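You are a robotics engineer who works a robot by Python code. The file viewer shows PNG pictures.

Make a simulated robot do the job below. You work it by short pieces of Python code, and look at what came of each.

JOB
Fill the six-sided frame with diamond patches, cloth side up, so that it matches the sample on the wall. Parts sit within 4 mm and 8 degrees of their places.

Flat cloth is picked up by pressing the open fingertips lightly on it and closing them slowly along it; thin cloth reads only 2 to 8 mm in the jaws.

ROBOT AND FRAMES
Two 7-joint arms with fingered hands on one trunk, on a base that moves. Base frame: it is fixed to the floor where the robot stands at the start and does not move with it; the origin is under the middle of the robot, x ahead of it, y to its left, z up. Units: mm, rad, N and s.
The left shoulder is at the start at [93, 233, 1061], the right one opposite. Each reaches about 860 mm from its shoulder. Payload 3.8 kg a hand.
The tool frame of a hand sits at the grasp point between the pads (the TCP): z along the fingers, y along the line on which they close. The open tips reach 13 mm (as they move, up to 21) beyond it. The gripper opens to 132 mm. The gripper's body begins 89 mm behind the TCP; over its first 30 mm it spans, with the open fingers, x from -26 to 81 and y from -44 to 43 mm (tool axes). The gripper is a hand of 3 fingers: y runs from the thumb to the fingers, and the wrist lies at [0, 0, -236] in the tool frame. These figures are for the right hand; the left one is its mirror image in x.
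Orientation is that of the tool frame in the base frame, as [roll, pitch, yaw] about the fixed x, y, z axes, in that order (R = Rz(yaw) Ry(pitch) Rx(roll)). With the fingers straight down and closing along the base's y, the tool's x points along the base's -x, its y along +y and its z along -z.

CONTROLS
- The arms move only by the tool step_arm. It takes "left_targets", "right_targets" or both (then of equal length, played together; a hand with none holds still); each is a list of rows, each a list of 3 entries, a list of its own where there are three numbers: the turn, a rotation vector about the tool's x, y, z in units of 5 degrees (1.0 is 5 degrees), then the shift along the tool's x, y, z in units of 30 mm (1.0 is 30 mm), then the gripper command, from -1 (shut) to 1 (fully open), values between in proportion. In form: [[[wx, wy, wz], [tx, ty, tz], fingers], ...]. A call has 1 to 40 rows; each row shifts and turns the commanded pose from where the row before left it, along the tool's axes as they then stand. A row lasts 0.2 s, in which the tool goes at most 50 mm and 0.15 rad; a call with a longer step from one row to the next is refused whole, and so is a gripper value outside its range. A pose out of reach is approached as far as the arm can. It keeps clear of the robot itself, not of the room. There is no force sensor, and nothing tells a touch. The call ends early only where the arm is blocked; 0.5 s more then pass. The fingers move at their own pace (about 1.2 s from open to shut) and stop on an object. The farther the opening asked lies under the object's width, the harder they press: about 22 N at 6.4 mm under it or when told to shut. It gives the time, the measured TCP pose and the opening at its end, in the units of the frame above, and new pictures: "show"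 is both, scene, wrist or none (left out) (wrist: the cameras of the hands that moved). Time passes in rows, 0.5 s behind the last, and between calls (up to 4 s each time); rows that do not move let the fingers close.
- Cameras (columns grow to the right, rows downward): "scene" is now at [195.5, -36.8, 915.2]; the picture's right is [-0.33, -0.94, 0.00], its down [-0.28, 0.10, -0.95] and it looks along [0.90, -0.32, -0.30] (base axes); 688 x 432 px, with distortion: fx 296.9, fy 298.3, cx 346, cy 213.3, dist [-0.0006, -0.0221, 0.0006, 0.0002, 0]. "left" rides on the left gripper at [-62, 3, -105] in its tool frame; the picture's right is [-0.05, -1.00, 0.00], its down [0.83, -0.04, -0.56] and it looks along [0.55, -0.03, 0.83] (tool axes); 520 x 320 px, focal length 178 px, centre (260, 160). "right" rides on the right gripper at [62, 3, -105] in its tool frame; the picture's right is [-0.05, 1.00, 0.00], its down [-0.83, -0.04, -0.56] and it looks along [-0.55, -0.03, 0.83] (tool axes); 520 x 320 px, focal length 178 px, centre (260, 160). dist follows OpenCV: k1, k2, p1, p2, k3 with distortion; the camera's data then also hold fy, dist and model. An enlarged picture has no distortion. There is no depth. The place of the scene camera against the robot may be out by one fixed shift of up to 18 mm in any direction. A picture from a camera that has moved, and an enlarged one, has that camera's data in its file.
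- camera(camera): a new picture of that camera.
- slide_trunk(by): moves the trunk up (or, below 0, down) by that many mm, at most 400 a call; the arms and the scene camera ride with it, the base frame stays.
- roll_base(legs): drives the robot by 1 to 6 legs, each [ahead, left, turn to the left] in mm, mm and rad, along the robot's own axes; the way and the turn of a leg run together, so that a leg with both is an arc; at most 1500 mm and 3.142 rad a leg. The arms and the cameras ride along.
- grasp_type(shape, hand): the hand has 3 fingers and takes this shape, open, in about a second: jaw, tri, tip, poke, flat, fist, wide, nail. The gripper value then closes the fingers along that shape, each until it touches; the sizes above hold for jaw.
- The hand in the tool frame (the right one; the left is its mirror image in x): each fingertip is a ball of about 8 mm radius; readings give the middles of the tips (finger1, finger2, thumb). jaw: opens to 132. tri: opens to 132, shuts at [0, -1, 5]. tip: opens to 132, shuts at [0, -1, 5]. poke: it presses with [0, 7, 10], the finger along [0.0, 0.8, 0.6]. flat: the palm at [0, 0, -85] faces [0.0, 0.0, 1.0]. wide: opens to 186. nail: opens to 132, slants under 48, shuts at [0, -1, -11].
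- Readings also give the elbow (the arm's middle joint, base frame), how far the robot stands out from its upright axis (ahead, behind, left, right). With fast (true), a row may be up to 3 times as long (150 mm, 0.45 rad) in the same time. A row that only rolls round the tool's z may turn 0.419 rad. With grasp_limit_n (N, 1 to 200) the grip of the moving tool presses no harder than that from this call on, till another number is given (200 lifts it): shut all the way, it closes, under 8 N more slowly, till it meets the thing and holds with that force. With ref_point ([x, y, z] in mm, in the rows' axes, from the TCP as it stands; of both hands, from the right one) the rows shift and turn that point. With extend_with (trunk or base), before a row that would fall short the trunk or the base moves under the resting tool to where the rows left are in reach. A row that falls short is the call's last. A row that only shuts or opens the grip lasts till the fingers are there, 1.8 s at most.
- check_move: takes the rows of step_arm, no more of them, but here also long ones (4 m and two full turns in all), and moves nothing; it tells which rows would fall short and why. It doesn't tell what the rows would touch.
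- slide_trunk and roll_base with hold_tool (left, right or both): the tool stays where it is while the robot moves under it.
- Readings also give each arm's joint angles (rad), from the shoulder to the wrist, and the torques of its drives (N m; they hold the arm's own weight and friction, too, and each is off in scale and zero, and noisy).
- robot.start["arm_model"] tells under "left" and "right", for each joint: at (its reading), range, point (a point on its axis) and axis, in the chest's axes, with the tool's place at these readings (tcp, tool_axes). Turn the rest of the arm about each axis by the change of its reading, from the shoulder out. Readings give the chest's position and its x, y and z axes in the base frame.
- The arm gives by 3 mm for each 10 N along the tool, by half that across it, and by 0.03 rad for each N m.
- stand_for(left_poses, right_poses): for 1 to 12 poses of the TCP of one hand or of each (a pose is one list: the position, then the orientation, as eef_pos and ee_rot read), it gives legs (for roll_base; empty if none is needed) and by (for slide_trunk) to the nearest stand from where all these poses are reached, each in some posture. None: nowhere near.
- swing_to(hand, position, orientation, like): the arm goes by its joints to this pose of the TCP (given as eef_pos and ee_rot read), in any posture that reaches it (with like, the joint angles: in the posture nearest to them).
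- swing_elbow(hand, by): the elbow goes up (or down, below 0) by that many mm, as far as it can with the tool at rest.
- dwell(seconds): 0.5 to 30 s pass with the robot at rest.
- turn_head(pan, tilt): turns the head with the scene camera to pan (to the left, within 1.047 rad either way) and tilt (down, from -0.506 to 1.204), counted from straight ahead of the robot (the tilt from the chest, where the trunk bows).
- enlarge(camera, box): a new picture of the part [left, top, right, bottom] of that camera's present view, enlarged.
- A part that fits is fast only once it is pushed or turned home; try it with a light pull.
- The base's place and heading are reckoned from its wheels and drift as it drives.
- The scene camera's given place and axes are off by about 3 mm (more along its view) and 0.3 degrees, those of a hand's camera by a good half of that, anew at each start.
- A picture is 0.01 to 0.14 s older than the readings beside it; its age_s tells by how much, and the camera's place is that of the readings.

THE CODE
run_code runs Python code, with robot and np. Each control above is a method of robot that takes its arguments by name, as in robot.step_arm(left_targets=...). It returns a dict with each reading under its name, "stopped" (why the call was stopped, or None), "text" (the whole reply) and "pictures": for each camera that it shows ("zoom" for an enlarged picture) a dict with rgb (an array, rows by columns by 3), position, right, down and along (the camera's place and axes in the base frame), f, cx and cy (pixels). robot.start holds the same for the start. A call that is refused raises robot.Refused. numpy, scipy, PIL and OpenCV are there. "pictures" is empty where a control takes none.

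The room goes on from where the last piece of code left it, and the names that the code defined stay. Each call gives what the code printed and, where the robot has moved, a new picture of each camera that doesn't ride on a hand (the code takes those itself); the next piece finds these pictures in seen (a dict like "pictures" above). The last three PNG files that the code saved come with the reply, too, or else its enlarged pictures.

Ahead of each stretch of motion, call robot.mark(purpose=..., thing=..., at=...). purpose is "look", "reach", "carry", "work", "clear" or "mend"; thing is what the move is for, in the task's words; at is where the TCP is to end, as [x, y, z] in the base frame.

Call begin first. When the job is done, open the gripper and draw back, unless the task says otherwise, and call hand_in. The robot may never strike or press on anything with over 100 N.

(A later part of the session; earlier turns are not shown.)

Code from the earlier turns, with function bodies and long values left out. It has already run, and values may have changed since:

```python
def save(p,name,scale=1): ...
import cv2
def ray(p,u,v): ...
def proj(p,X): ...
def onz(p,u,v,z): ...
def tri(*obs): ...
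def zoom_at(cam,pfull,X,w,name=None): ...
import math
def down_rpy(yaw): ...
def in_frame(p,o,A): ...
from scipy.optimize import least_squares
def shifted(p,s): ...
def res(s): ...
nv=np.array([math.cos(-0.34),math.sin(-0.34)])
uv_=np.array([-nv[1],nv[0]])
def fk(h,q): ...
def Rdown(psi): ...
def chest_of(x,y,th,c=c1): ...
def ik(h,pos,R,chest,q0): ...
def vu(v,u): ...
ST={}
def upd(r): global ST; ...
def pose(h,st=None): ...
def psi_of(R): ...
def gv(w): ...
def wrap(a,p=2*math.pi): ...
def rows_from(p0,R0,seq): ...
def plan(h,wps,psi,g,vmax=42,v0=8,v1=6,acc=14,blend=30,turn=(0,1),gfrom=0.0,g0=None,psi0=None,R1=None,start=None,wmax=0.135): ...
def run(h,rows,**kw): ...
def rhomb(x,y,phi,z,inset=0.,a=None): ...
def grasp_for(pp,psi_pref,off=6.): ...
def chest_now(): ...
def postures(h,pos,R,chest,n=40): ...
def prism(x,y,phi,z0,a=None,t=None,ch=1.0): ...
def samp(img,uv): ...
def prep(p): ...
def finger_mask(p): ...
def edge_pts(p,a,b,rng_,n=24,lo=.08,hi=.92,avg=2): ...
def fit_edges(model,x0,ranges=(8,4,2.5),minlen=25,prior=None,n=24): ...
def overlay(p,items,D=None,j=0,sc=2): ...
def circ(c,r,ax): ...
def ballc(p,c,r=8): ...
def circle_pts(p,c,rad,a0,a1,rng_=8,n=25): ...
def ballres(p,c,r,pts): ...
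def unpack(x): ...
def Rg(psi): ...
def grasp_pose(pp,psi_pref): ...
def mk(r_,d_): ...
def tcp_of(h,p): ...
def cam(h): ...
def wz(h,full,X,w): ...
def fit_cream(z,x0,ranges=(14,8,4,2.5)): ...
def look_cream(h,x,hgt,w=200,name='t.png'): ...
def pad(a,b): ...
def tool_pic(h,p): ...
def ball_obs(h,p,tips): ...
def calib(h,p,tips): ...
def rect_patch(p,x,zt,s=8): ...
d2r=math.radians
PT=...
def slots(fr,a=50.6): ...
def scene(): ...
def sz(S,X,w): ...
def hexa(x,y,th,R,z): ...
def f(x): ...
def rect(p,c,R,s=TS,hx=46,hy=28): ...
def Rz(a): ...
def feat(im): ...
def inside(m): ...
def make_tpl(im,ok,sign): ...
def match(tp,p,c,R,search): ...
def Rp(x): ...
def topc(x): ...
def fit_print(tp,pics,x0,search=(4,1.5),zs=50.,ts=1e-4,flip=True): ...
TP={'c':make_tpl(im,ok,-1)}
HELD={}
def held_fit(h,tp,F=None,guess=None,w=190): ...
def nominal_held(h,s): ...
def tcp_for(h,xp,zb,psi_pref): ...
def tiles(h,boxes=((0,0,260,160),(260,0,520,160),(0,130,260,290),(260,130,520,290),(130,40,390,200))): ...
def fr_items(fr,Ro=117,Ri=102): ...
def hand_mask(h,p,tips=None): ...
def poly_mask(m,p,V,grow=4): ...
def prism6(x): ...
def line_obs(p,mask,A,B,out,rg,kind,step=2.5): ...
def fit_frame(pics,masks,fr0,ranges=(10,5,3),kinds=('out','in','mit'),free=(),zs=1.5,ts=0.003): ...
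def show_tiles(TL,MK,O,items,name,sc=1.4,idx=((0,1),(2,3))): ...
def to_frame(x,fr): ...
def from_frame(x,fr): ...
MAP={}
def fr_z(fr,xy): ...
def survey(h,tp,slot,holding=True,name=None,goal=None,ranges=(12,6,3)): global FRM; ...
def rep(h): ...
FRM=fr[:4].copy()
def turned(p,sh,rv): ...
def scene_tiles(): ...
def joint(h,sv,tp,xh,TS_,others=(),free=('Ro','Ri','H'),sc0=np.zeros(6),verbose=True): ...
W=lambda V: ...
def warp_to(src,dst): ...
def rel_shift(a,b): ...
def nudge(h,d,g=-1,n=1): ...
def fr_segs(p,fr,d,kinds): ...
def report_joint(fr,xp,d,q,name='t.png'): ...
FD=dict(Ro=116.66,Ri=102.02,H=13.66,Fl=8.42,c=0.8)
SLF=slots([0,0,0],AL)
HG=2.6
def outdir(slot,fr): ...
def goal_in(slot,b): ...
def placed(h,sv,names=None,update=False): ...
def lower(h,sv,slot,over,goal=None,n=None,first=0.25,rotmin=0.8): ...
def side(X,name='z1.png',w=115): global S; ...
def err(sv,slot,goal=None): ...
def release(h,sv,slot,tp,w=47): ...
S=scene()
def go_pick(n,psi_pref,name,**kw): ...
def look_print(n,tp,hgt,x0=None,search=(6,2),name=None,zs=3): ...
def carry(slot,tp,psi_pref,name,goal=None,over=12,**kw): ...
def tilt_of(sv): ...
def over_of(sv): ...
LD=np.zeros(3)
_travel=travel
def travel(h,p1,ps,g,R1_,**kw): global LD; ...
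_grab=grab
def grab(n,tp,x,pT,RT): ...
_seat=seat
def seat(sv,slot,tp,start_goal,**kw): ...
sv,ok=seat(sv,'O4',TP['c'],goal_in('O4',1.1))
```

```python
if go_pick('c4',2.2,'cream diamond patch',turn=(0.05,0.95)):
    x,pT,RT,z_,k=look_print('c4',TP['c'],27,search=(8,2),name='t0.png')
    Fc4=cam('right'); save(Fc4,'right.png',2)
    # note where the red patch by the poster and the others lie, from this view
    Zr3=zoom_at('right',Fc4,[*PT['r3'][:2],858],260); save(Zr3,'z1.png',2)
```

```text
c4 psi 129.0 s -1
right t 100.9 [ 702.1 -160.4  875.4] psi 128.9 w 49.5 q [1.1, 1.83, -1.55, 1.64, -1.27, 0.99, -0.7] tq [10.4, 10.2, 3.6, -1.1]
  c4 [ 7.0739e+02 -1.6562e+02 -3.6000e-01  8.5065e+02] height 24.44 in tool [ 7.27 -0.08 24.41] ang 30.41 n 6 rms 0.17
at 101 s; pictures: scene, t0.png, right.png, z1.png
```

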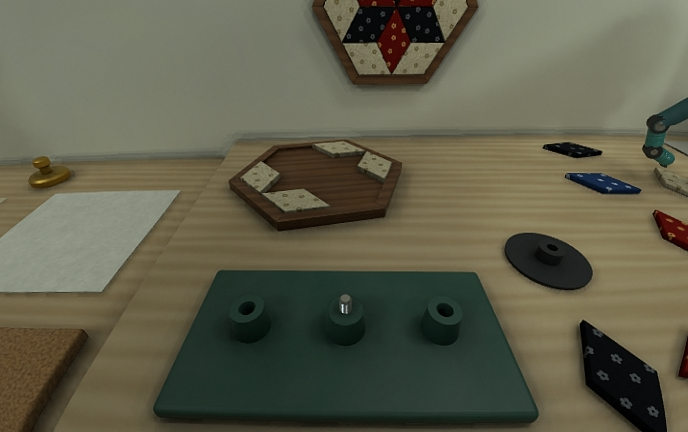

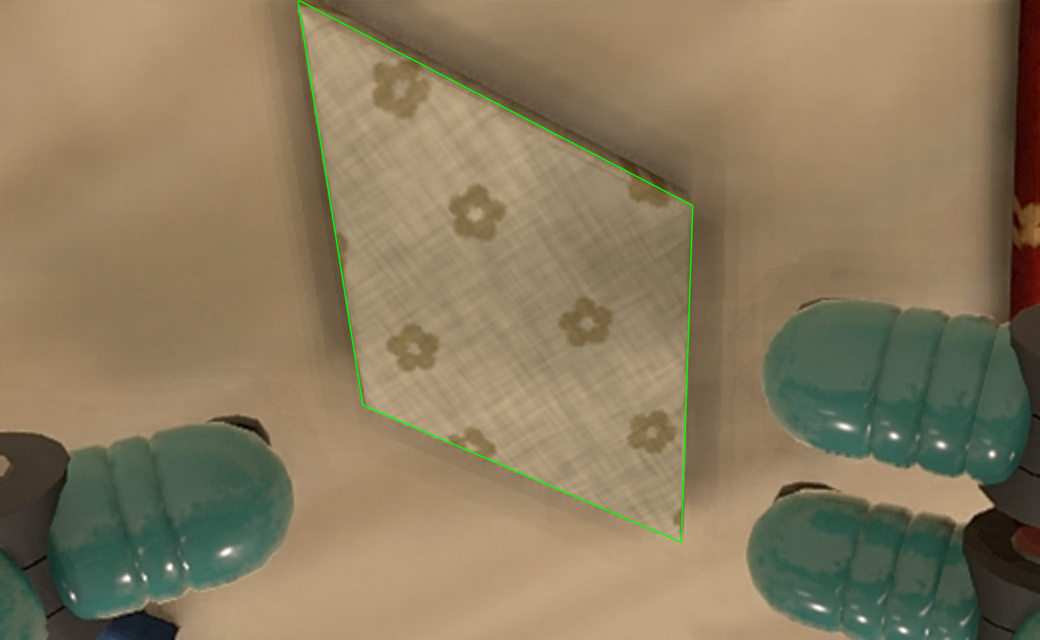

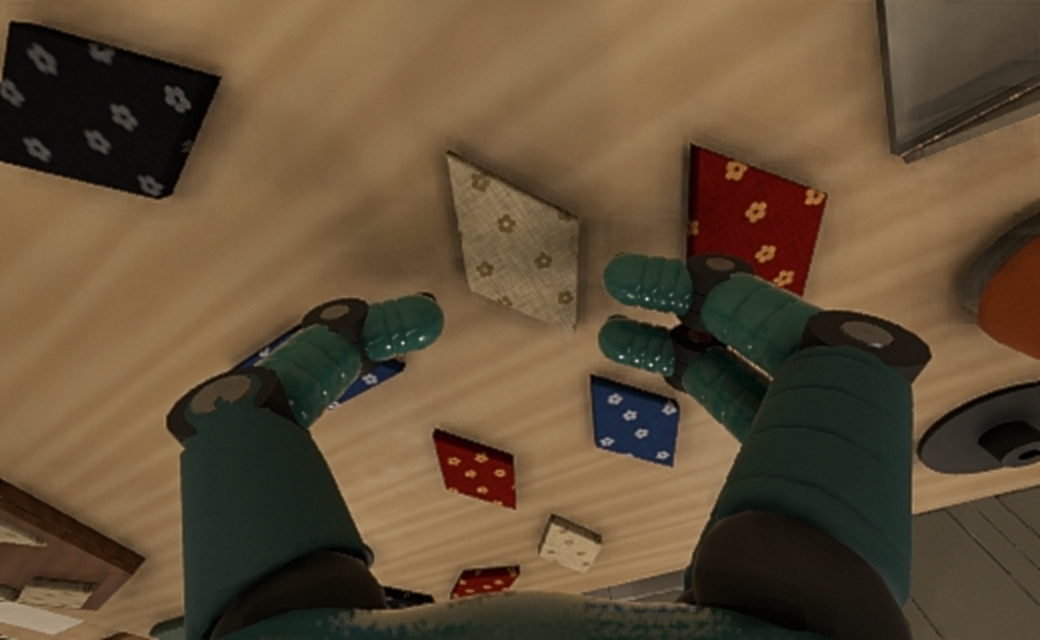

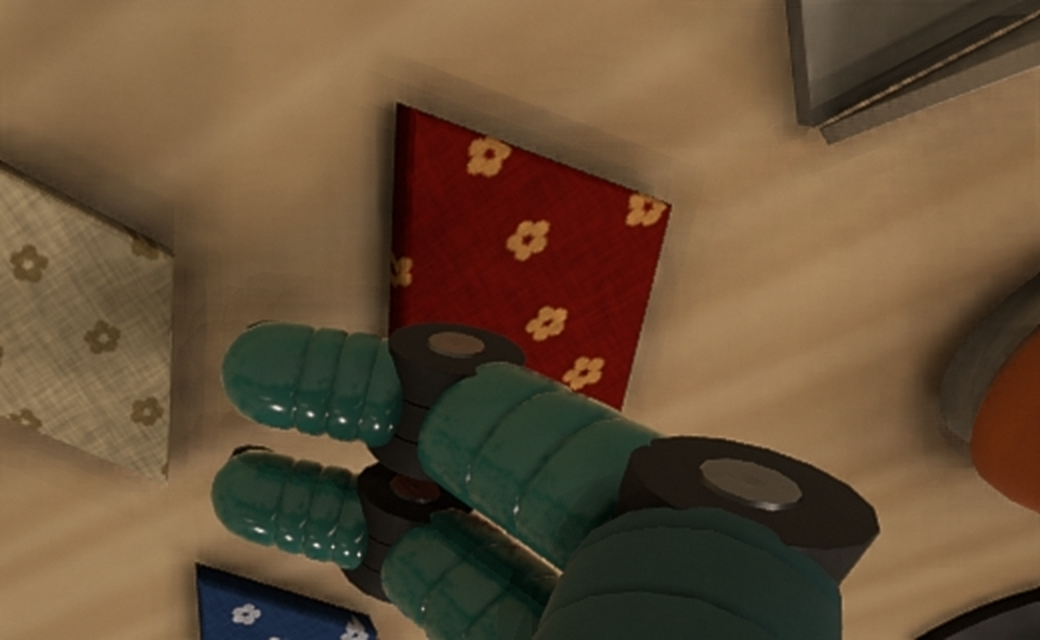

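```python
for nm,(u,v,z) in {'r3 tip':(412/2,108/2,858.6),'r3 side':(400/2,320/2,858.6),'r3 obtuse':(671/2,205/2,858),'poster foot':(803/2,124/2,850.6),'poster corner':(829/2,143/2,851),'foot back':(787/2,0,850.6),'cone':(945/2,400/2,850.6),'blue':(205/2,575/2,858)}.items():
    X=onz(Zr3,u,v,z); print(nm,X.round(1),'tool',(RT.T@(X-pT)).round(),'v,u',(X[:2]@nv).round(),(X[:2]@uv_).round())
k3c=[onz(Fc4,u/2,v/2,858.6) for u,v in((219,77),(162,196),(12,24))]; print(np.round(k3c,1))
r2c=[onz(Fc4,u/2,v/2,858.6) for u,v in((433,436),(515,460),(516,508),(440,486))]; print(np.round(r2c,1))
c1c=[onz(Fc4,u/2,v/2,858.6) for u,v in((553,519),(602,542),(586,573),(538,555))]; print(np.round(c1c,1),np.mean(c1c,0))
```

```text
r3 tip [ 685.3 -228.2  858.6] tool [42. 56. 15.] v,u 722.0 13.0
r3 side [ 658.7 -204.5  858.6] tool [ 7. 62. 15.] v,u 689.0 27.0
r3 obtuse [ 638.9 -243.9  858. ] tool [ 25. 102.  15.] v,u 684.0 -17.0
poster foot [ 628.3 -265.5  850.6] tool [ 35. 124.  22.] v,u 681.0 -41.0
poster corner [ 622.1 -266.5  851. ] tool [ 32. 130.  22.] v,u 675.0 -44.0
foot back [ 648.3 -272.1  850.6] tool [ 53. 113.  22.] v,u 702.0 -40.0
cone [ 550.8 -258.1  850.6] tool [-19. 180.  22.] v,u 605.0 -60.0
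blue [ 643.7 -136.6  858. ] tool [-55.  31.  17.] v,u 652.0 86.0
[[ 809.5 -159.7  858.6]
 [ 818.6 -111.9  858.6]
 [ 857.4 -139.5  858.6]]
[[684.7 -55.6 858.6]
 [637.9 -65.  858.6]
 [608.2 -24.4 858.6]
 [659.  -16.6 858.6]]
[[581.  -28.3 858.6]
 [534.  -25.1 858.6]
 [509.1  19.5 858.6]
 [557.3  18.5 858.6]] [545.34534408  -3.82993818 858.6       ]
at 101 s; pictures: none, as the robot has not moved
```

```python
PT['c1']=[545.3,-1.5,d2r(-34)]; PT['r2']=[647.4,-39,d2r(-22)]; PT['k3']=[836,-126,d2r(49)]; PT['r3']=[643.5,-219,d2r(-12)]
xh=grab('c4',TP['c'],x,pT,RT)
if xh is not None:
    sv=carry('O0',TP['c'],1.4,'cream diamond patch to the far-left corner of the frame',goal=goal_in('O0',1.5),over=13)
    placed('right',sv)
```

```text
right t 102.1 [ 703.7 -161.7  853.2] psi 129.4 w 49.5 q [1.07, 1.8, -1.56, 1.62, -1.29, 0.95, -0.7] tq [9.5, 10.2, 3.4, -1.4]
  c4 [ 7.0787e+02 -1.6596e+02 -3.6000e-01  8.4879e+02] height 3.79 in tool [ 5.59 -1.76  3.81] ang 29.89 n 6 rms 0.11
right t 102.5 [ 702.6 -161.7  853.4] psi 129.4 w 49.5 q [1.07, 1.79, -1.56, 1.62, -1.29, 0.94, -0.7] tq [9.6, 10.1, 3.3, -1.2]
  c4 [ 7.0812e+02 -1.6590e+02 -3.6000e-01  8.4996e+02] height 2.84 in tool [ 5.78 -1.23  2.86] ang 29.94 n 6 rms 0.10
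right t 103.8 [ 702.5 -161.7  853.4] psi 129.4 w 35.2 q [1.07, 1.79, -1.56, 1.62, -1.29, 0.94, -0.7] tq [9.5, 9.9, 3.3, -1.3]
 held right [ 6.28 -1.05  1.79] ang 29.61 world tilt [ 0.59 -0.95] n 5 rms 0.14
O0 [976.6 309.5 873. ] psi 80.5
right t 108.8 [977.2 310.6 873.5] psi 80.5 w 34.7 q [1.56, 0.46, -1.47, 0.75, -1.46, 1.37, 0.78] tq [27.2, 5.4, 2.6, -0.6]
 held right [ 6.36 -0.97  2.35] ang 29.64 world tilt [0.08 0.02] n 5 rms 0.11
 frame [905.73 277.27] th 20.65 z 848.99 tilt [-0.16  0.56] mit2:12/-0.3 out0:26/-0.1 out1:10/0.1 out2:15/0.0 out5:53/-0.1
 error xy [-0.85  0.3 ] ang -0.61 over floor 15.21
  O2 off goal (-0.72 -0.19) -0.89 deg; moved (-0.21 0.24) n4 rms 0.21
at 109 s; pictures: scene, t.png
```

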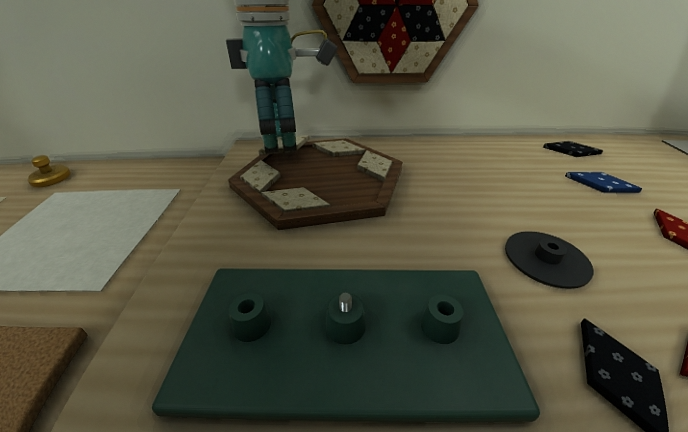

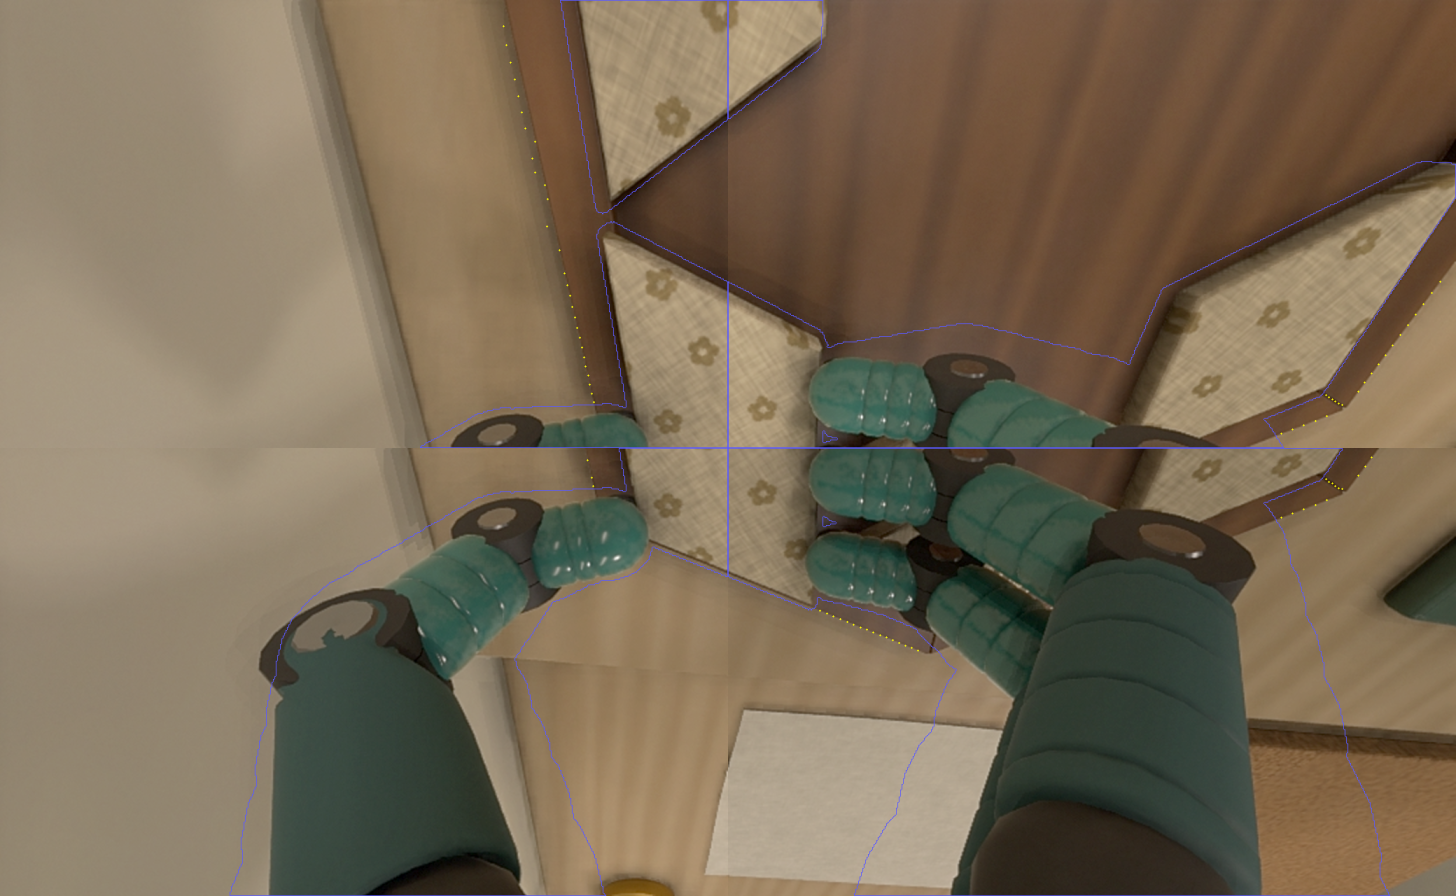

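```python
TH0=d2r(20.03)
def rob(r,c=1.5): return np.sign(r)*np.sqrt(2*c*c*(np.sqrt(1+(r/c)**2)-1))
def patch_pics(h,F,fr,xh):
    out={}
    for n,(xm,tp) in MAP.items():
        w=from_frame(xm,fr); zf=fr_z(fr,w)+FD['Fl']; x=np.r_[w,zf,0,0]
        uv=proj(F,[topc(x)+Rp(x)[:,:2]@f_['xy'] for f_ in tp]); ok=(uv[:,0]>10)&(uv[:,0]<510)&(uv[:,1]>8)&(uv[:,1]<250)
        if ok.sum()<1: continue
        lo,hi=uv[ok].min(0)-16,uv[ok].max(0)+16; c=(lo+hi)/2; wd=float(np.clip(max(hi[0]-lo[0],(hi[1]-lo[1])*1.625),100,300)); hh=wd/1.625
        l=min(max(c[0]-wd/2,0),520-wd); t=min(max(c[1]-hh/2,0),320-hh)
        p=robot.enlarge(camera=h,box=[int(l),int(t),int(l+wd),int(t+hh)])['pictures']['zoom']; m=hand_mask(h,p)
        if xh is not None: poly_mask(m,p,prism6(xh),2)
        p['_m']=m>0; out[n]=p
    return out
def localize(h,F,TL,MK,fr0,xh,skip=None):
    pT,RT=tcp_of(h,F); t0=(Rz(psi_of(RT)-d2r(20))@[d2r(-.15),d2r(.07),0])[:2]
    fr,O,info=fit_frame(TL,MK,np.r_[fr0[:2],TH0,fr0[3]],ranges=(14,7),ts=0.0004); fr=fr[:6].copy()
    PP=patch_pics(h,F,fr,xh); PP.pop(skip,None); dl={n:np.zeros(3) for n in PP}
    for rg,sr in((4,3),(3,1.2)):
        O=[]
        for j,(p,m) in enumerate(zip(TL,MK)):
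            for (nm,k,A,B,o,kind) in fr_segs(p,fr,FD,('out','in','mit')):
                e=line_obs(p,m,A,B,o,rg,kind,step=2.5 if nm!='mit' else 1.2)
                if len(e)>=3: O.append((j,nm,k,e,np.array([ray(p,*q[:2]) for q in e])))
        cnt={}
        for o in O: cnt[o[1:3]]=cnt.get(o[1:3],0)+len(o[3])
        def xw(n,fr,d):
            w=from_frame(MAP[n][0]+d,fr); return np.r_[w,fr_z(fr,w)+FD['Fl'],fr[4:6]]
        M={n:match(MAP[n][1],p,topc(xw(n,fr,dl[n])),Rp(xw(n,fr,dl[n])),sr) for n,p in PP.items()}; names=[n for n in M if M[n]]
        def eres(fr):
            SG={(s[0],s[1]):s for s in fr_segs(TL[0],fr,FD,('out','in','mit'))}; out=[]; c=TL[0]['position']
            for j,nm,k,e,rays in O:
                s=SG.get((nm,k))
                if s is None: out.append(np.zeros(len(e))); continue
                n=np.cross(s[2]-c,s[3]-c); n/=np.linalg.norm(n); n*=np.sign(n@s[4]); out.append(rays@n*TL[j]['f'])
            return out
        def f(x):
            fr=x[:6]; out=[rob(r_/(.35 if o[1]!='in' else .6))*math.sqrt(min(1,3/cnt[o[1:3]]))*np.sqrt(np.clip(o[3][:,2]/0.1,0.1,1)) for r_,o in zip(eres(fr),O)]
            for i,n in enumerate(names):
                d=x[6+3*i:9+3*i]; X=xw(n,fr,d); out.append(rob(d/[.3,.3,.004],1.0)); p=PP[n]
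                out+=[rob((proj(p,topc(X)+Rp(X)[:,:2]@a)[0]-b)/(p['f']*0.0006)) for a,b,s in M[n]]
            out.append([(fr[2]-TH0)/d2r(.2),(fr[3]-849.6)/1.0]); out.append((fr[4:6]-t0)/d2r(.13)); return np.concatenate(out)
        s=least_squares(f,np.r_[fr,np.concatenate([dl[n] for n in names]) if names else []],x_scale=[1,1,.01,1,.01,.01]+[1,1,.02]*len(names)); fr=s.x[:6]
        for i,n in enumerate(names): dl[n]=s.x[6+3*i:9+3*i]
    info={}
    for r_,o in zip(eres(fr),O): info.setdefault(o[1:3],[]).extend(r_)
    return fr,O,{k:(len(v),round(float(np.median(v)),2)) for k,v in sorted(info.items())},{n:(MAP[n][0]+dl[n],len(M[n])) for n in names}
def survey(h,tp,slot,holding=True,name=None,goal=None,ranges=None):
    global FRM
    F=cam(h); pT,RT=tcp_of(h,F); TL=tiles(h); MK=[hand_mask(h,p) for p in TL]; xh=None
    if holding: xh,zh=held_fit(h,tp,F)
    for m,p in zip(MK,TL):
        if holding: poly_mask(m,p,prism6(xh))
        for n,(xm,tpm) in MAP.items(): poly_mask(m,p,prism6(np.r_[from_frame(xm,FRM),FRM[3]+FD['Fl']]),grow=5)
    fr,O,info,nb=localize(h,F,TL,MK,FRM,xh); FRM=fr[:4].copy()
    print(' frame',fr[:2].round(2),'th %.2f z %.2f'%(math.degrees(fr[2]),fr[3]),'tilt',np.degrees(fr[4:6]).round(2),' '.join('%s%d:%d/%.1f'%(k[0],k[1],*v) for k,v in info.items()))
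    print('  nb',' '.join('%s(%d):%.2f,%.2f'%(n,k,*(x_-MAP[n][0])[:2]) for n,(x_,k) in nb.items()))
    if holding:
        g=from_frame(SLF[slot] if goal is None else goal,fr)
        print(' error xy',(xh[:2]-g[:2]).round(2),'ang %.2f'%math.degrees(wrap(xh[2]-g[2],math.pi)),'over floor %.2f'%(xh[3]-fr_z(fr,g)-FD['Fl']))
    if name: show_tiles(TL,MK,O,[],name)
    return dict(F=F,pT=pT,RT=RT,fr=fr,xh=xh,TL=TL,MK=MK,O=O,nb=nb)
def scene_map(extra=None,names=None,update=0.0):
    global S
    S=scene(); TS_=scene_tiles(); MS=[]; f0=np.r_[FRM[:2],TH0,FRM[3]]
    for p in TS_:
        m=cv2.dilate(finger_mask(p).astype(np.uint8),np.ones((25,25),np.uint8))
        for n,(xm,tp) in MAP.items(): poly_mask(m,p,prism6(np.r_[from_frame(xm,f0),f0[3]+FD['Fl']]),grow=10)
        if extra is not None: poly_mask(m,p,prism6(extra),grow=12)
        MS.append(m)
    frs,Os,info=fit_frame(TS_,MS,f0,ranges=(20,10,5,3),zs=2,ts=.001,kinds=('out','mit')); print('scene frame',frs[:4].round(2),np.degrees(frs[[2,4,5]]).round(2),info); out={}
    for n,(xm,tp) in MAP.items():
        if names and n not in names: continue
        w=from_frame(xm,frs); zf=fr_z(frs,w)+FD['Fl']; p=sz(S,[w[0],w[1],zf+8],115)
        x,k,rms=fit_print(tp,p,np.r_[w,zf,frs[4:6]],search=(3,1.2),zs=.002,flip=False)
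        if x is None: print('  ',n,'not seen'); continue
        xf=to_frame(x,frs); out[n]=xf; e=xf-SLF[n]; print('  %s off goal (%.2f %.2f) %.2f deg; vs map (%.2f %.2f) %.2f n%d rms %.2f'%(n,e[0],e[1],math.degrees(wrap(e[2],math.pi)),*(xf-xm)[:2],math.degrees(xf[2]-xm[2]),k,rms))
        if update and k>=4 and rms<0.6: MAP[n]=(xm+update*(xf-xm),tp)
    return frs,out
frs,sm=scene_map(sv['xh'])
sv=survey('right',TP['c'],'O0')
```

```text
scene frame [9.0581e+02 2.7691e+02 3.5000e-01 8.4990e+02] [20.05 -0.13  0.08] {('mit', 1): (16, -0.37), ('mit', 2): (5, 0.22), ('mit', 3): (8, 0.19), ('mit', 4): (6, 0.77), ('mit', 5): (3, 0.89), ('out', 0): (40, -0.08), ('out', 1): (57, 0.03), ('out', 2): (58, -0.0), ('out', 4): (42, 0.02), ('out', 5): (37, -0.16)}
  O2 off goal (-0.50 -0.38) 0.21 deg; vs map (0.01 0.04) 0.15 n6 rms 0.26
  O1 off goal (-0.00 0.37) -0.17 deg; vs map (-0.09 0.13) 0.10 n6 rms 0.24
  O5 off goal (-0.18 -0.57) -0.21 deg; vs map (-0.20 -0.07) -0.04 n6 rms 0.24
  O4 off goal (-0.03 -0.33) -0.04 deg; vs map (0.43 0.05) 0.20 n6 rms 0.22
 held right [ 6.35 -0.97  2.36] ang 29.65 world tilt [0.12 0.05] n 5 rms 0.11
 frame [904.77 276.66] th 19.98 z 849.73 tilt [-0.23 -0.02] mit2:14/-0.0 out0:26/0.0 out1:10/-0.0 out2:15/-0.1 out5:49/0.1
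  nb O2(4):0.18,0.04 O5(1):-0.32,0.21
 error xy [-0.2   1.76] ang 0.06 over floor 13.77
at 109 s; pictures: 438_zoom.png, 439_zoom.png, 440_zoom.png
```

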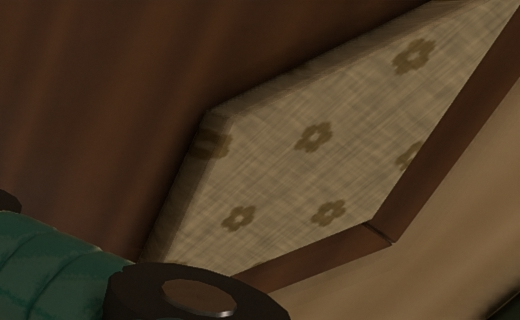

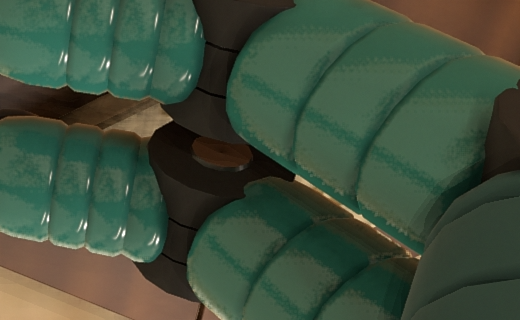

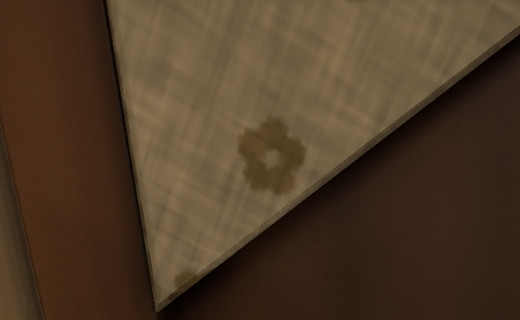

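```python
for n in sm: MAP[n]=((MAP[n][0]+2*sm[n])/3,MAP[n][1])
sv,ok=seat(sv,'O0',TP['c'],goal_in('O0',1.1),over=1.6,tol=0.6)
side([*sv['xh'][:2],865])
```

```text
move [ -0.31  -1.23 -12.17] [0. 0. 0.]
right t 110.0 [976.7 308.  861.8] psi 80.4 w 34.7 q [1.54, 0.44, -1.48, 0.73, -1.47, 1.35, 0.76] tq [27.6, 5.6, 2.6, -0.4]
 held right [ 6.45 -0.91  2.16] ang 29.48 world tilt [ 0.25 -0.77] n 5 rms 0.11
 frame [905.66 276.89] th 20.08 z 849.21 tilt [-0.17 -0.06] mit1:6/0.1 mit2:8/-0.0 out0:58/-0.0 out1:7/-0.1 out2:10/-0.2 out5:52/0.1
  nb O2(4):0.23,0.01 O5(1):-0.16,0.22
 error xy [ 0.11 -0.18] ang -0.15 over floor 1.31
right t 111.0 [976.6 308.3 862.1] psi 80.5 w 47.6 q [1.54, 0.44, -1.48, 0.73, -1.47, 1.35, 0.76] tq [27.2, 5.4, 2.6, -0.7]
 held right [ 6.66 -0.66  3.37] ang 29.78 world tilt [ 0.04 -0.05] n 6 rms 0.11
 frame [905.6  276.92] th 20.09 z 849.48 tilt [-0.17 -0.06] mit1:6/0.1 mit2:12/0.0 out0:60/0.0 out1:5/-0.0 out2:10/-0.1 out5:45/0.1
  nb O2(4):0.22,0.03 O1(1):0.10,-0.11 O5(1):-0.21,0.22
 error xy [-0.16 -0.17] ang 0.19 over floor 0.13
 placed O0 off [-0.21 -0.11]
at 111 s; pictures: scene, z1.png
```

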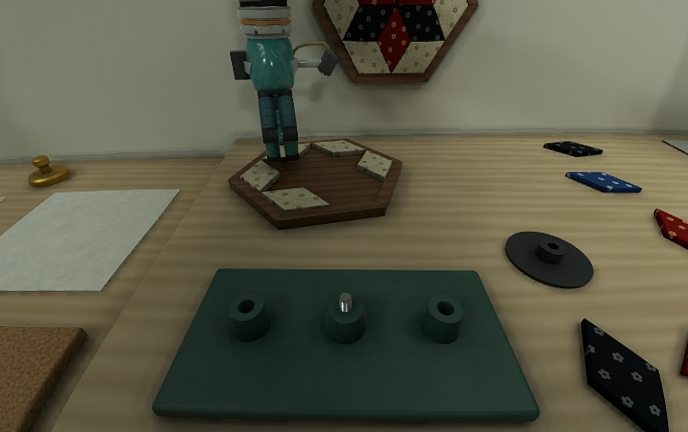

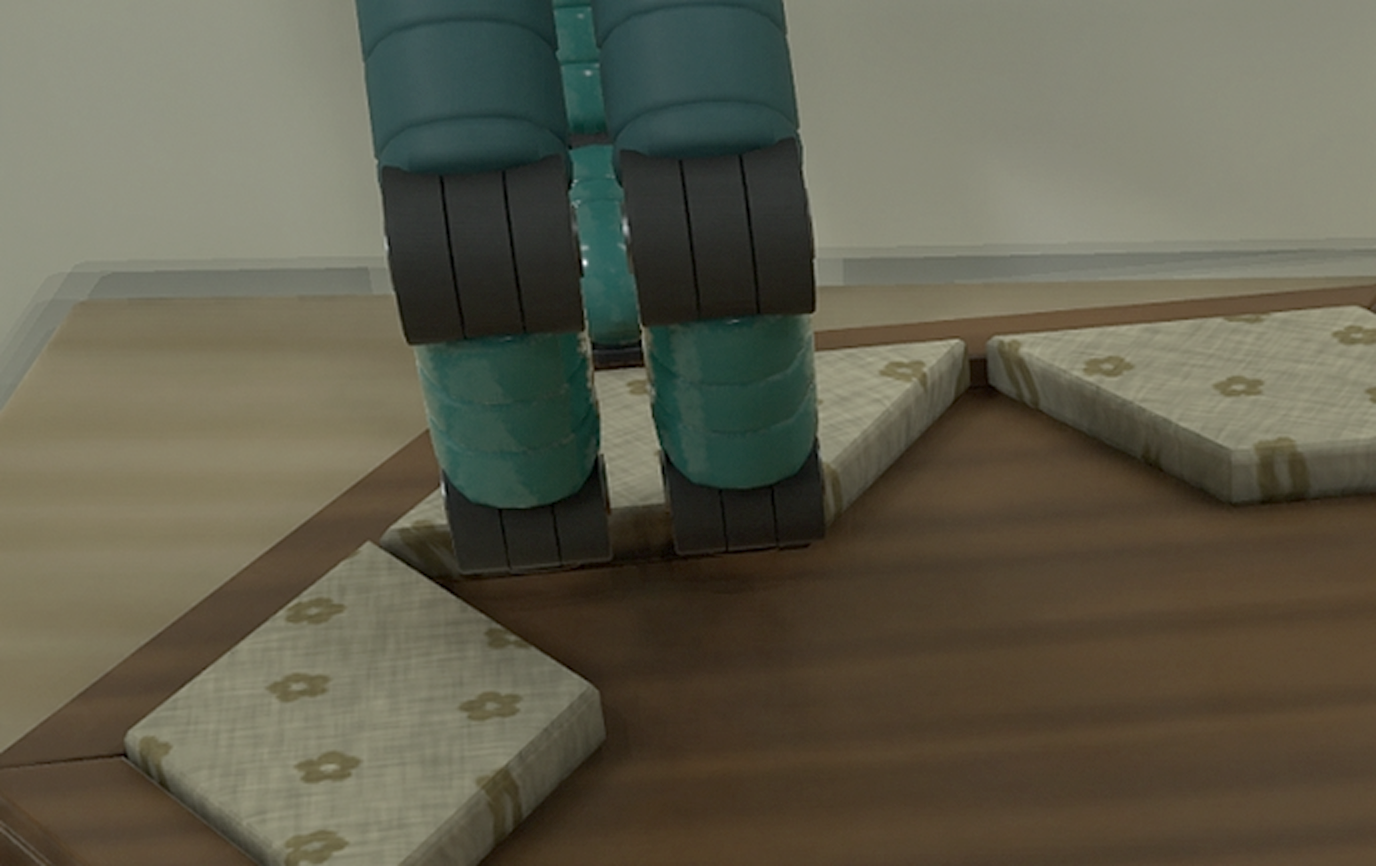

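```python
if go_pick('c1',2.0,'last cream diamond patch',turn=(0.1,0.9)):
    x,pT,RT,z_,k=look_print('c1',TP['c'],27,search=(8,2))
    Fc1=cam('right'); save(Fc1,'right.png',2)
    frs,sm=scene_map()
```

```text
c1 psi 116.0 s -1
right t 116.8 [542.5   4.4 876.7] psi 116.1 w 48.9 q [-0.69, 1.26, 0.52, 2.48, -1.85, 1.51, 0.1] tq [-1.4, 8.2, 3.0, 0.8]
  c1 [ 5.4282e+02  8.3000e-01 -5.8000e-01  8.5100e+02] height 26.81 in tool [ 3.71  2.73 26.76] ang 30.93 n 6 rms 0.09
scene frame [9.0553e+02 2.7696e+02 3.5000e-01 8.5010e+02] [20.02 -0.1   0.08] {('mit', 0): (5, -0.58), ('mit', 1): (16, -0.1), ('mit', 2): (6, 0.23), ('mit', 3): (8, 0.3), ('mit', 4): (7, 1.04), ('out', 0): (54, -0.03), ('out', 1): (58, 0.03), ('out', 2): (58, -0.07), ('out', 4): (42, -0.0), ('out', 5): (66, -0.09)}
  O2 off goal (-0.48 -0.29) 0.16 deg; vs map (0.03 0.11) 0.00 n6 rms 0.23
  O1 off goal (0.13 0.40) -0.14 deg; vs map (0.10 0.07) 0.07 n6 rms 0.20
  O5 off goal (-0.03 -0.55) -0.18 deg; vs map (0.09 -0.01) 0.03 n6 rms 0.22
  O4 off goal (0.12 -0.30) -0.03 deg; vs map (0.29 0.04) 0.07 n6 rms 0.23
  O0 off goal (0.10 -0.06) 0.12 deg; vs map (0.31 0.05) -0.07 n6 rms 0.27
at 117 s; pictures: scene, right.png
```

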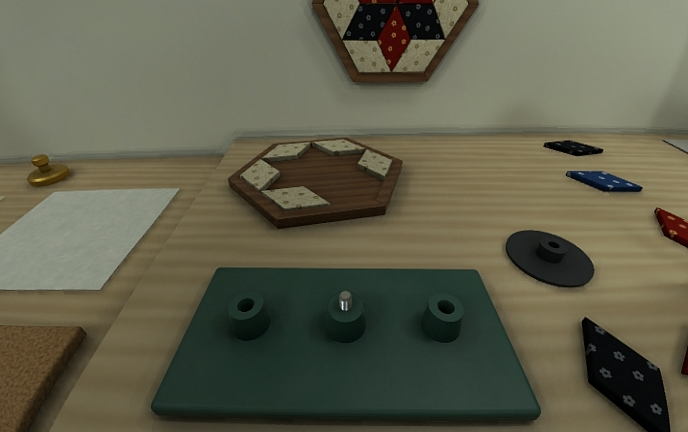

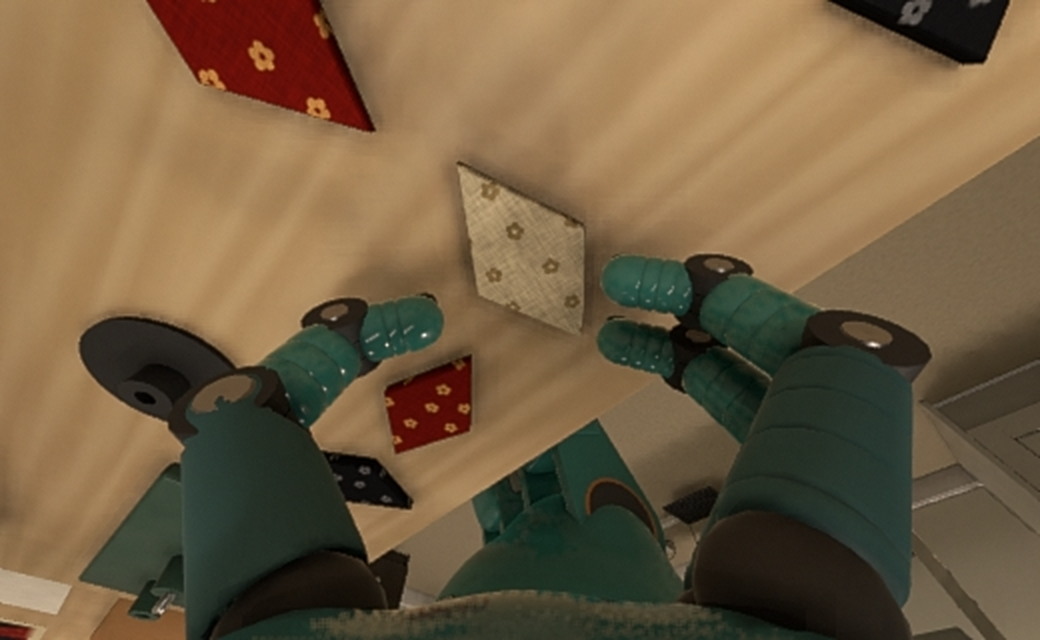

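```python
for n in sm: MAP[n]=((MAP[n][0]+sm[n])/2,MAP[n][1])
r1c=[onz(Fc1,u/2,v/2,858.8) for u,v in((471,360),(470,431),(397,454),(385,393))]; print(np.round(r1c,1),np.mean(r1c,0))
ps,s,xy=grasp_pose(x,2.0)
cm=robot.check_move(right_targets=plan('right',[[*xy,x[3]+15],[*xy,x[3]+HG-1]],ps,gv(49),vmax=9,v0=5,v1=2,acc=4,blend=4,R1=Rg(ps),start=(pT,RT))); print(cm['text'][:120])
if 'fall short' not in cm['text']:
    xh=grab('c1',TP['c'],x,pT,RT)
    if xh is not None:
        sv=carry('O3',TP['c'],1.4,'last cream diamond patch to the near-right corner of the frame',goal=goal_in('O3',1.5),over=13)
```

```text
[[547.5  54.9 858.8]
 [532.2 102.  858.8]
 [563.8 137.7 858.8]
 [579.5  91.9 858.8]] [555.77671852  96.64167959 858.8       ]
every row is in reach
right fingertips at the last pose, as now bent (base frame): [[515.0, -21.0, 862.0], [505.0, 1.0, 
right t 118.0 [538.6   4.1 854.5] psi 117.1 w 48.9 q [-0.71, 1.25, 0.44, 2.47, -1.94, 1.44, 0.08] tq [-0.7, 8.1, 3.2, 1.0]
  c1 [ 5.4190e+02 -4.3000e-01 -5.8000e-01  8.5002e+02] height 3.88 in tool [ 6.2  -2.22  3.93] ang 29.86 n 6 rms 0.07
right t 118.5 [539.5   5.  852.9] psi 117.1 w 48.9 q [-0.7, 1.25, 0.43, 2.47, -1.94, 1.44, 0.08] tq [-0.6, 8.0, 3.0, 1.1]
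  c1 [ 5.4279e+02  2.3000e-01 -5.8000e-01  8.4956e+02] height 1.76 in tool [ 5.49 -0.78  1.79] ang 29.87 n 6 rms 0.07
right t 118.9 [539.1   4.2 852. ] psi 117.0 w 48.9 q [-0.7, 1.25, 0.44, 2.47, -1.94, 1.44, 0.08] tq [-1.6, 8.2, 3.0, 1.1]
  c1 [ 5.4235e+02 -9.8000e-01 -5.8000e-01  8.5143e+02] height 1.95 in tool [ 5.72 -0.23  1.95] ang 29.86 n 6 rms 0.09
right t 120.2 [538.9   4.2 852. ] psi 117.1 w 35.3 q [-0.7, 1.25, 0.44, 2.47, -1.94, 1.44, 0.08] tq [-0.4, 7.5, 2.9, 0.9]
 held right [ 5.73 -0.65  2.12] ang 29.88 world tilt [ 0.47 -0.48] n 5 rms 0.10
O3 [835.8 257.  873.3] psi 80.2
right t 124.7 [838.1 256.5 873.6] psi 80.3 w 35.3 q [1.1, 0.81, -0.93, 1.7, -1.9, 1.67, 1.19] tq [20.9, 5.3, 4.1, 0.9]
 held right [ 5.74 -0.65  2.58] ang 29.68 world tilt [ 0.56 -0.54] n 5 rms 0.14
 frame [904.75 276.59] th 19.99 z 848.79 tilt [-0.28  0.05] mit2:8/-0.1 mit3:16/-0.0 mit4:6/0.1 mit5:8/-0.0 out0:4/-0.3 out1:39/-0.1 out2:27/0.0 out4:40/-0.1 out5:45/-0.3
  nb O2(6):0.16,-0.18 O1(4):-0.05,0.05 O5(6):-0.43,0.20 O4(6):-0.07,-0.01
 error xy [2.1  0.11] ang 0.02 over floor 12.32
at 125 s; pictures: scene, t.png
```

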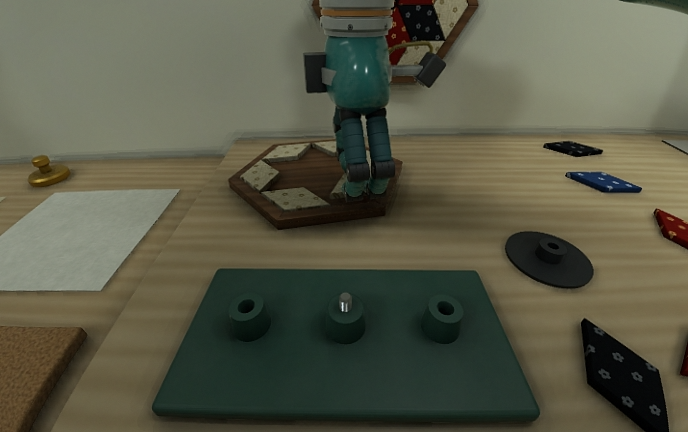

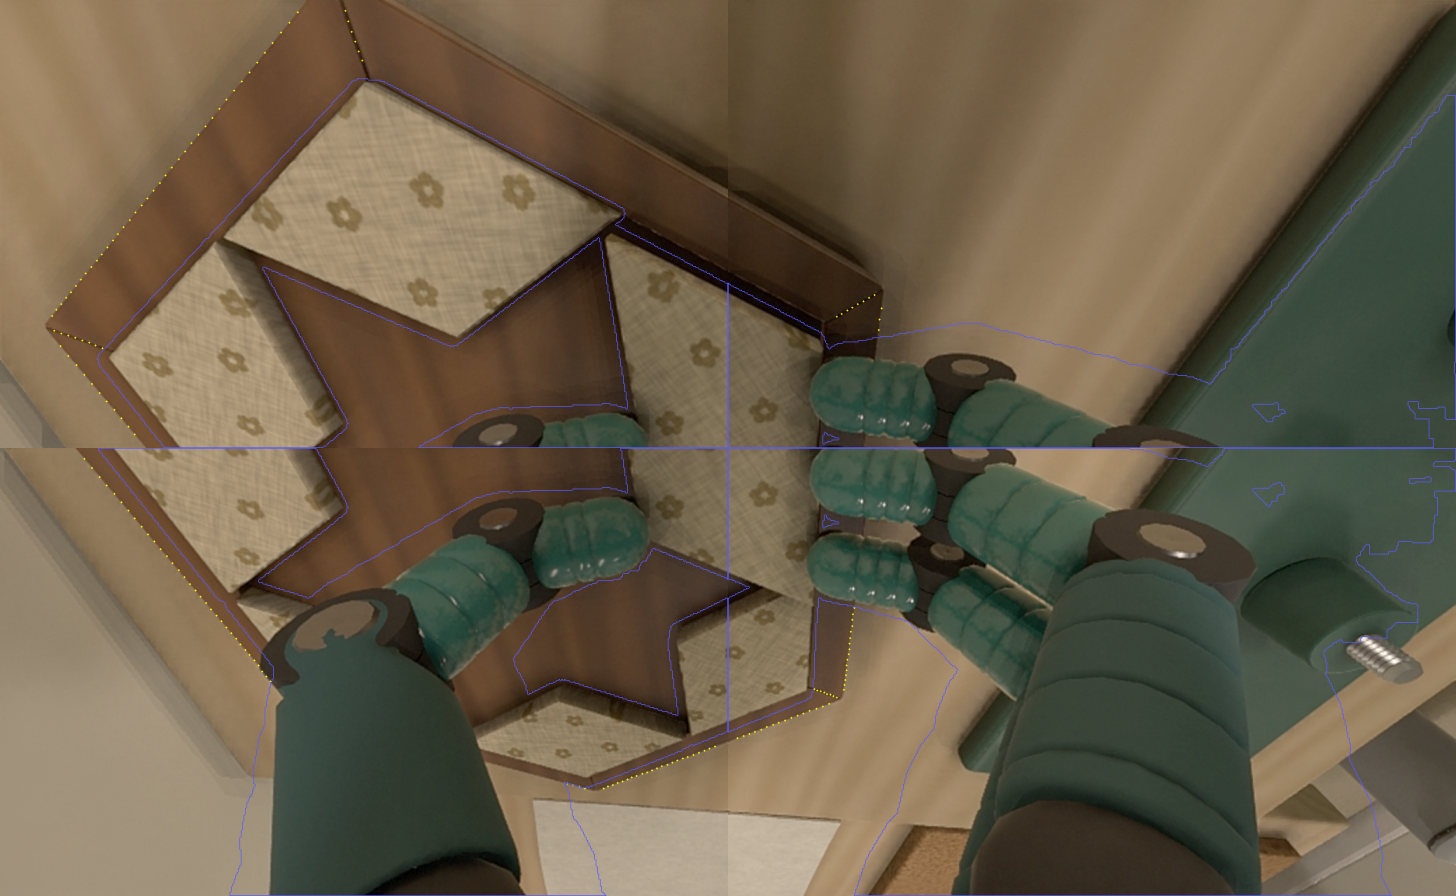

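```python
def _grab(n,tp,x,pT,RT):
    pref=psi_of(RT)+(2*math.pi if psi_of(RT)<-1.9 else 0); ps,s,xy=grasp_pose(x,pref)
    run('right',plan('right',[[*xy,x[3]+15],[*xy,x[3]+HG-0.2]],ps,gv(49),vmax=9,v0=5,v1=2,acc=4,blend=4,R1=Rg(ps),turn=(0,.5),start=(pT,RT)))
    for it in range(3):
        x,pT,RT,z_,k=look_print(n,tp,HG,x0=x,search=(4,1.5))
        ps,s,xy=grasp_pose(x,pref); d=np.r_[xy,x[3]+HG]-pT; dt=RT.T@d
        if -0.65<d[2]<0.95 and abs(dt[0])<2.0 and abs(dt[1])<2.2 and k>=4: break
        if it==2 or k<4: print('not ready'); return None
        nudge('right',d*0.85,gv(49))
    run('right',[[[0,0,0],[0,0,0],-1]],grasp_limit_n=5)
    HELD['right']=(RT.T@(x[[0,1,3]]-pT),RT.T@Rp(x))
    xh,zh=held_fit('right',tp)
    return xh if 32.5<ST['right_grip_width']<38.5 else None
g3=np.array(SLF['O3'])+[0,-0.25,0]
sv,ok=seat(sv,'O3',TP['c'],g3+[1.0,0,0],goal=g3,over=1.2,tol=0.6)
side([*sv['xh'][:2],865])
```

```text
move [ -0.25   0.71 -11.21] [-0.84  0.6   0.  ]
right t 125.8 [836.6 258.1 861.4] psi 80.4 w 35.3 q [1.1, 0.79, -0.95, 1.68, -1.91, 1.67, 1.19] tq [21.9, 5.2, 4.0, 1.0]
 held right [ 5.71 -0.69  2.6 ] ang 29.65 world tilt [0.15 0.1 ] n 5 rms 0.14
 frame [906.67 277.64] th 20.01 z 849.61 tilt [-0.24 -0.05] mit1:4/-0.1 mit2:6/-0.1 mit3:16/0.1 mit4:4/0.1 mit5:4/0.0 out1:39/-0.2 out2:25/-0.0 out4:31/-0.1 out5:44/-0.3
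  nb O2(6):0.50,0.38 O1(3):-0.20,-0.02 O5(6):-0.43,0.23 O4(6):-0.11,0.01 O0(1):-0.15,-0.01
 error xy [0.98 1.2 ] ang 0.03 over floor 0.68
right t 126.4 [835.8 256.3 861.5] psi 80.4 w 35.3 q [1.1, 0.8, -0.95, 1.68, -1.91, 1.66, 1.19] tq [20.6, 6.1, 4.3, 1.2]
 held right [ 5.68 -0.68  2.63] ang 29.67 world tilt [0.35 0.14] n 5 rms 0.14
 frame [906.91 277.42] th 19.93 z 849.69 tilt [-0.25 -0.07] mit2:7/0.0 mit3:16/0.0 mit4:5/0.1 mit5:4/0.0 out1:39/-0.2 out2:24/-0.1 out4:32/-0.1 out5:44/-0.3
  nb O2(6):0.57,0.40 O1(2):-0.12,-0.02 O5(6):-0.42,0.20 O4(6):-0.08,-0.00 O0(1):-0.14,-0.05
 error xy [0.62 0.72] ang 0.05 over floor 0.80
right t 126.7 [834.1 256.6 862.3] psi 80.3 w 34.9 q [1.09, 0.8, -0.95, 1.69, -1.91, 1.66, 1.19] tq [20.1, 5.7, 4.0, 1.2]
 held right [ 5.65 -0.72  2.64] ang 29.56 world tilt [0.4  0.08] n 5 rms 0.14
 frame [905.79 277.18] th 19.93 z 849.12 tilt [-0.22 -0.14] mit1:3/-0.1 mit2:8/0.0 mit3:16/0.1 mit4:5/0.1 mit5:4/0.1 out1:39/-0.2 out2:25/-0.0 out4:32/-0.1 out5:44/-0.3
  nb O2(6):0.49,0.39 O1(2):-0.19,0.00 O5(6):-0.43,0.22 O4(6):-0.11,0.01 O0(1):-0.16,-0.00
 error xy [-0.26  0.23] ang -0.06 over floor 0.79
right t 127.7 [833.6 256.6 862.1] psi 80.4 w 47.8 q [1.09, 0.8, -0.95, 1.69, -1.91, 1.67, 1.19] tq [21.0, 6.0, 4.2, 1.0]
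 held right [ 5.52 -1.29  3.22] ang 29.30 world tilt [ 0.11 -0.19] n 6 rms 0.09
 frame [906.06 277.45] th 19.98 z 849.04 tilt [-0.21 -0.12] mit1:3/-0.1 mit2:7/-0.0 mit3:16/0.0 mit4:5/0.1 mit5:4/0.1 out1:39/-0.2 out2:27/-0.0 out4:32/-0.1 out5:37/-0.3
  nb O2(6):0.49,0.40 O1(3):-0.20,-0.02 O5(6):-0.47,0.22 O4(6):-0.12,0.02
 error xy [-0.35 -0.18] ang -0.32 over floor 0.16
 placed O3 off [-0.39 -0.05]
at 128 s; pictures: scene, z1.png
```

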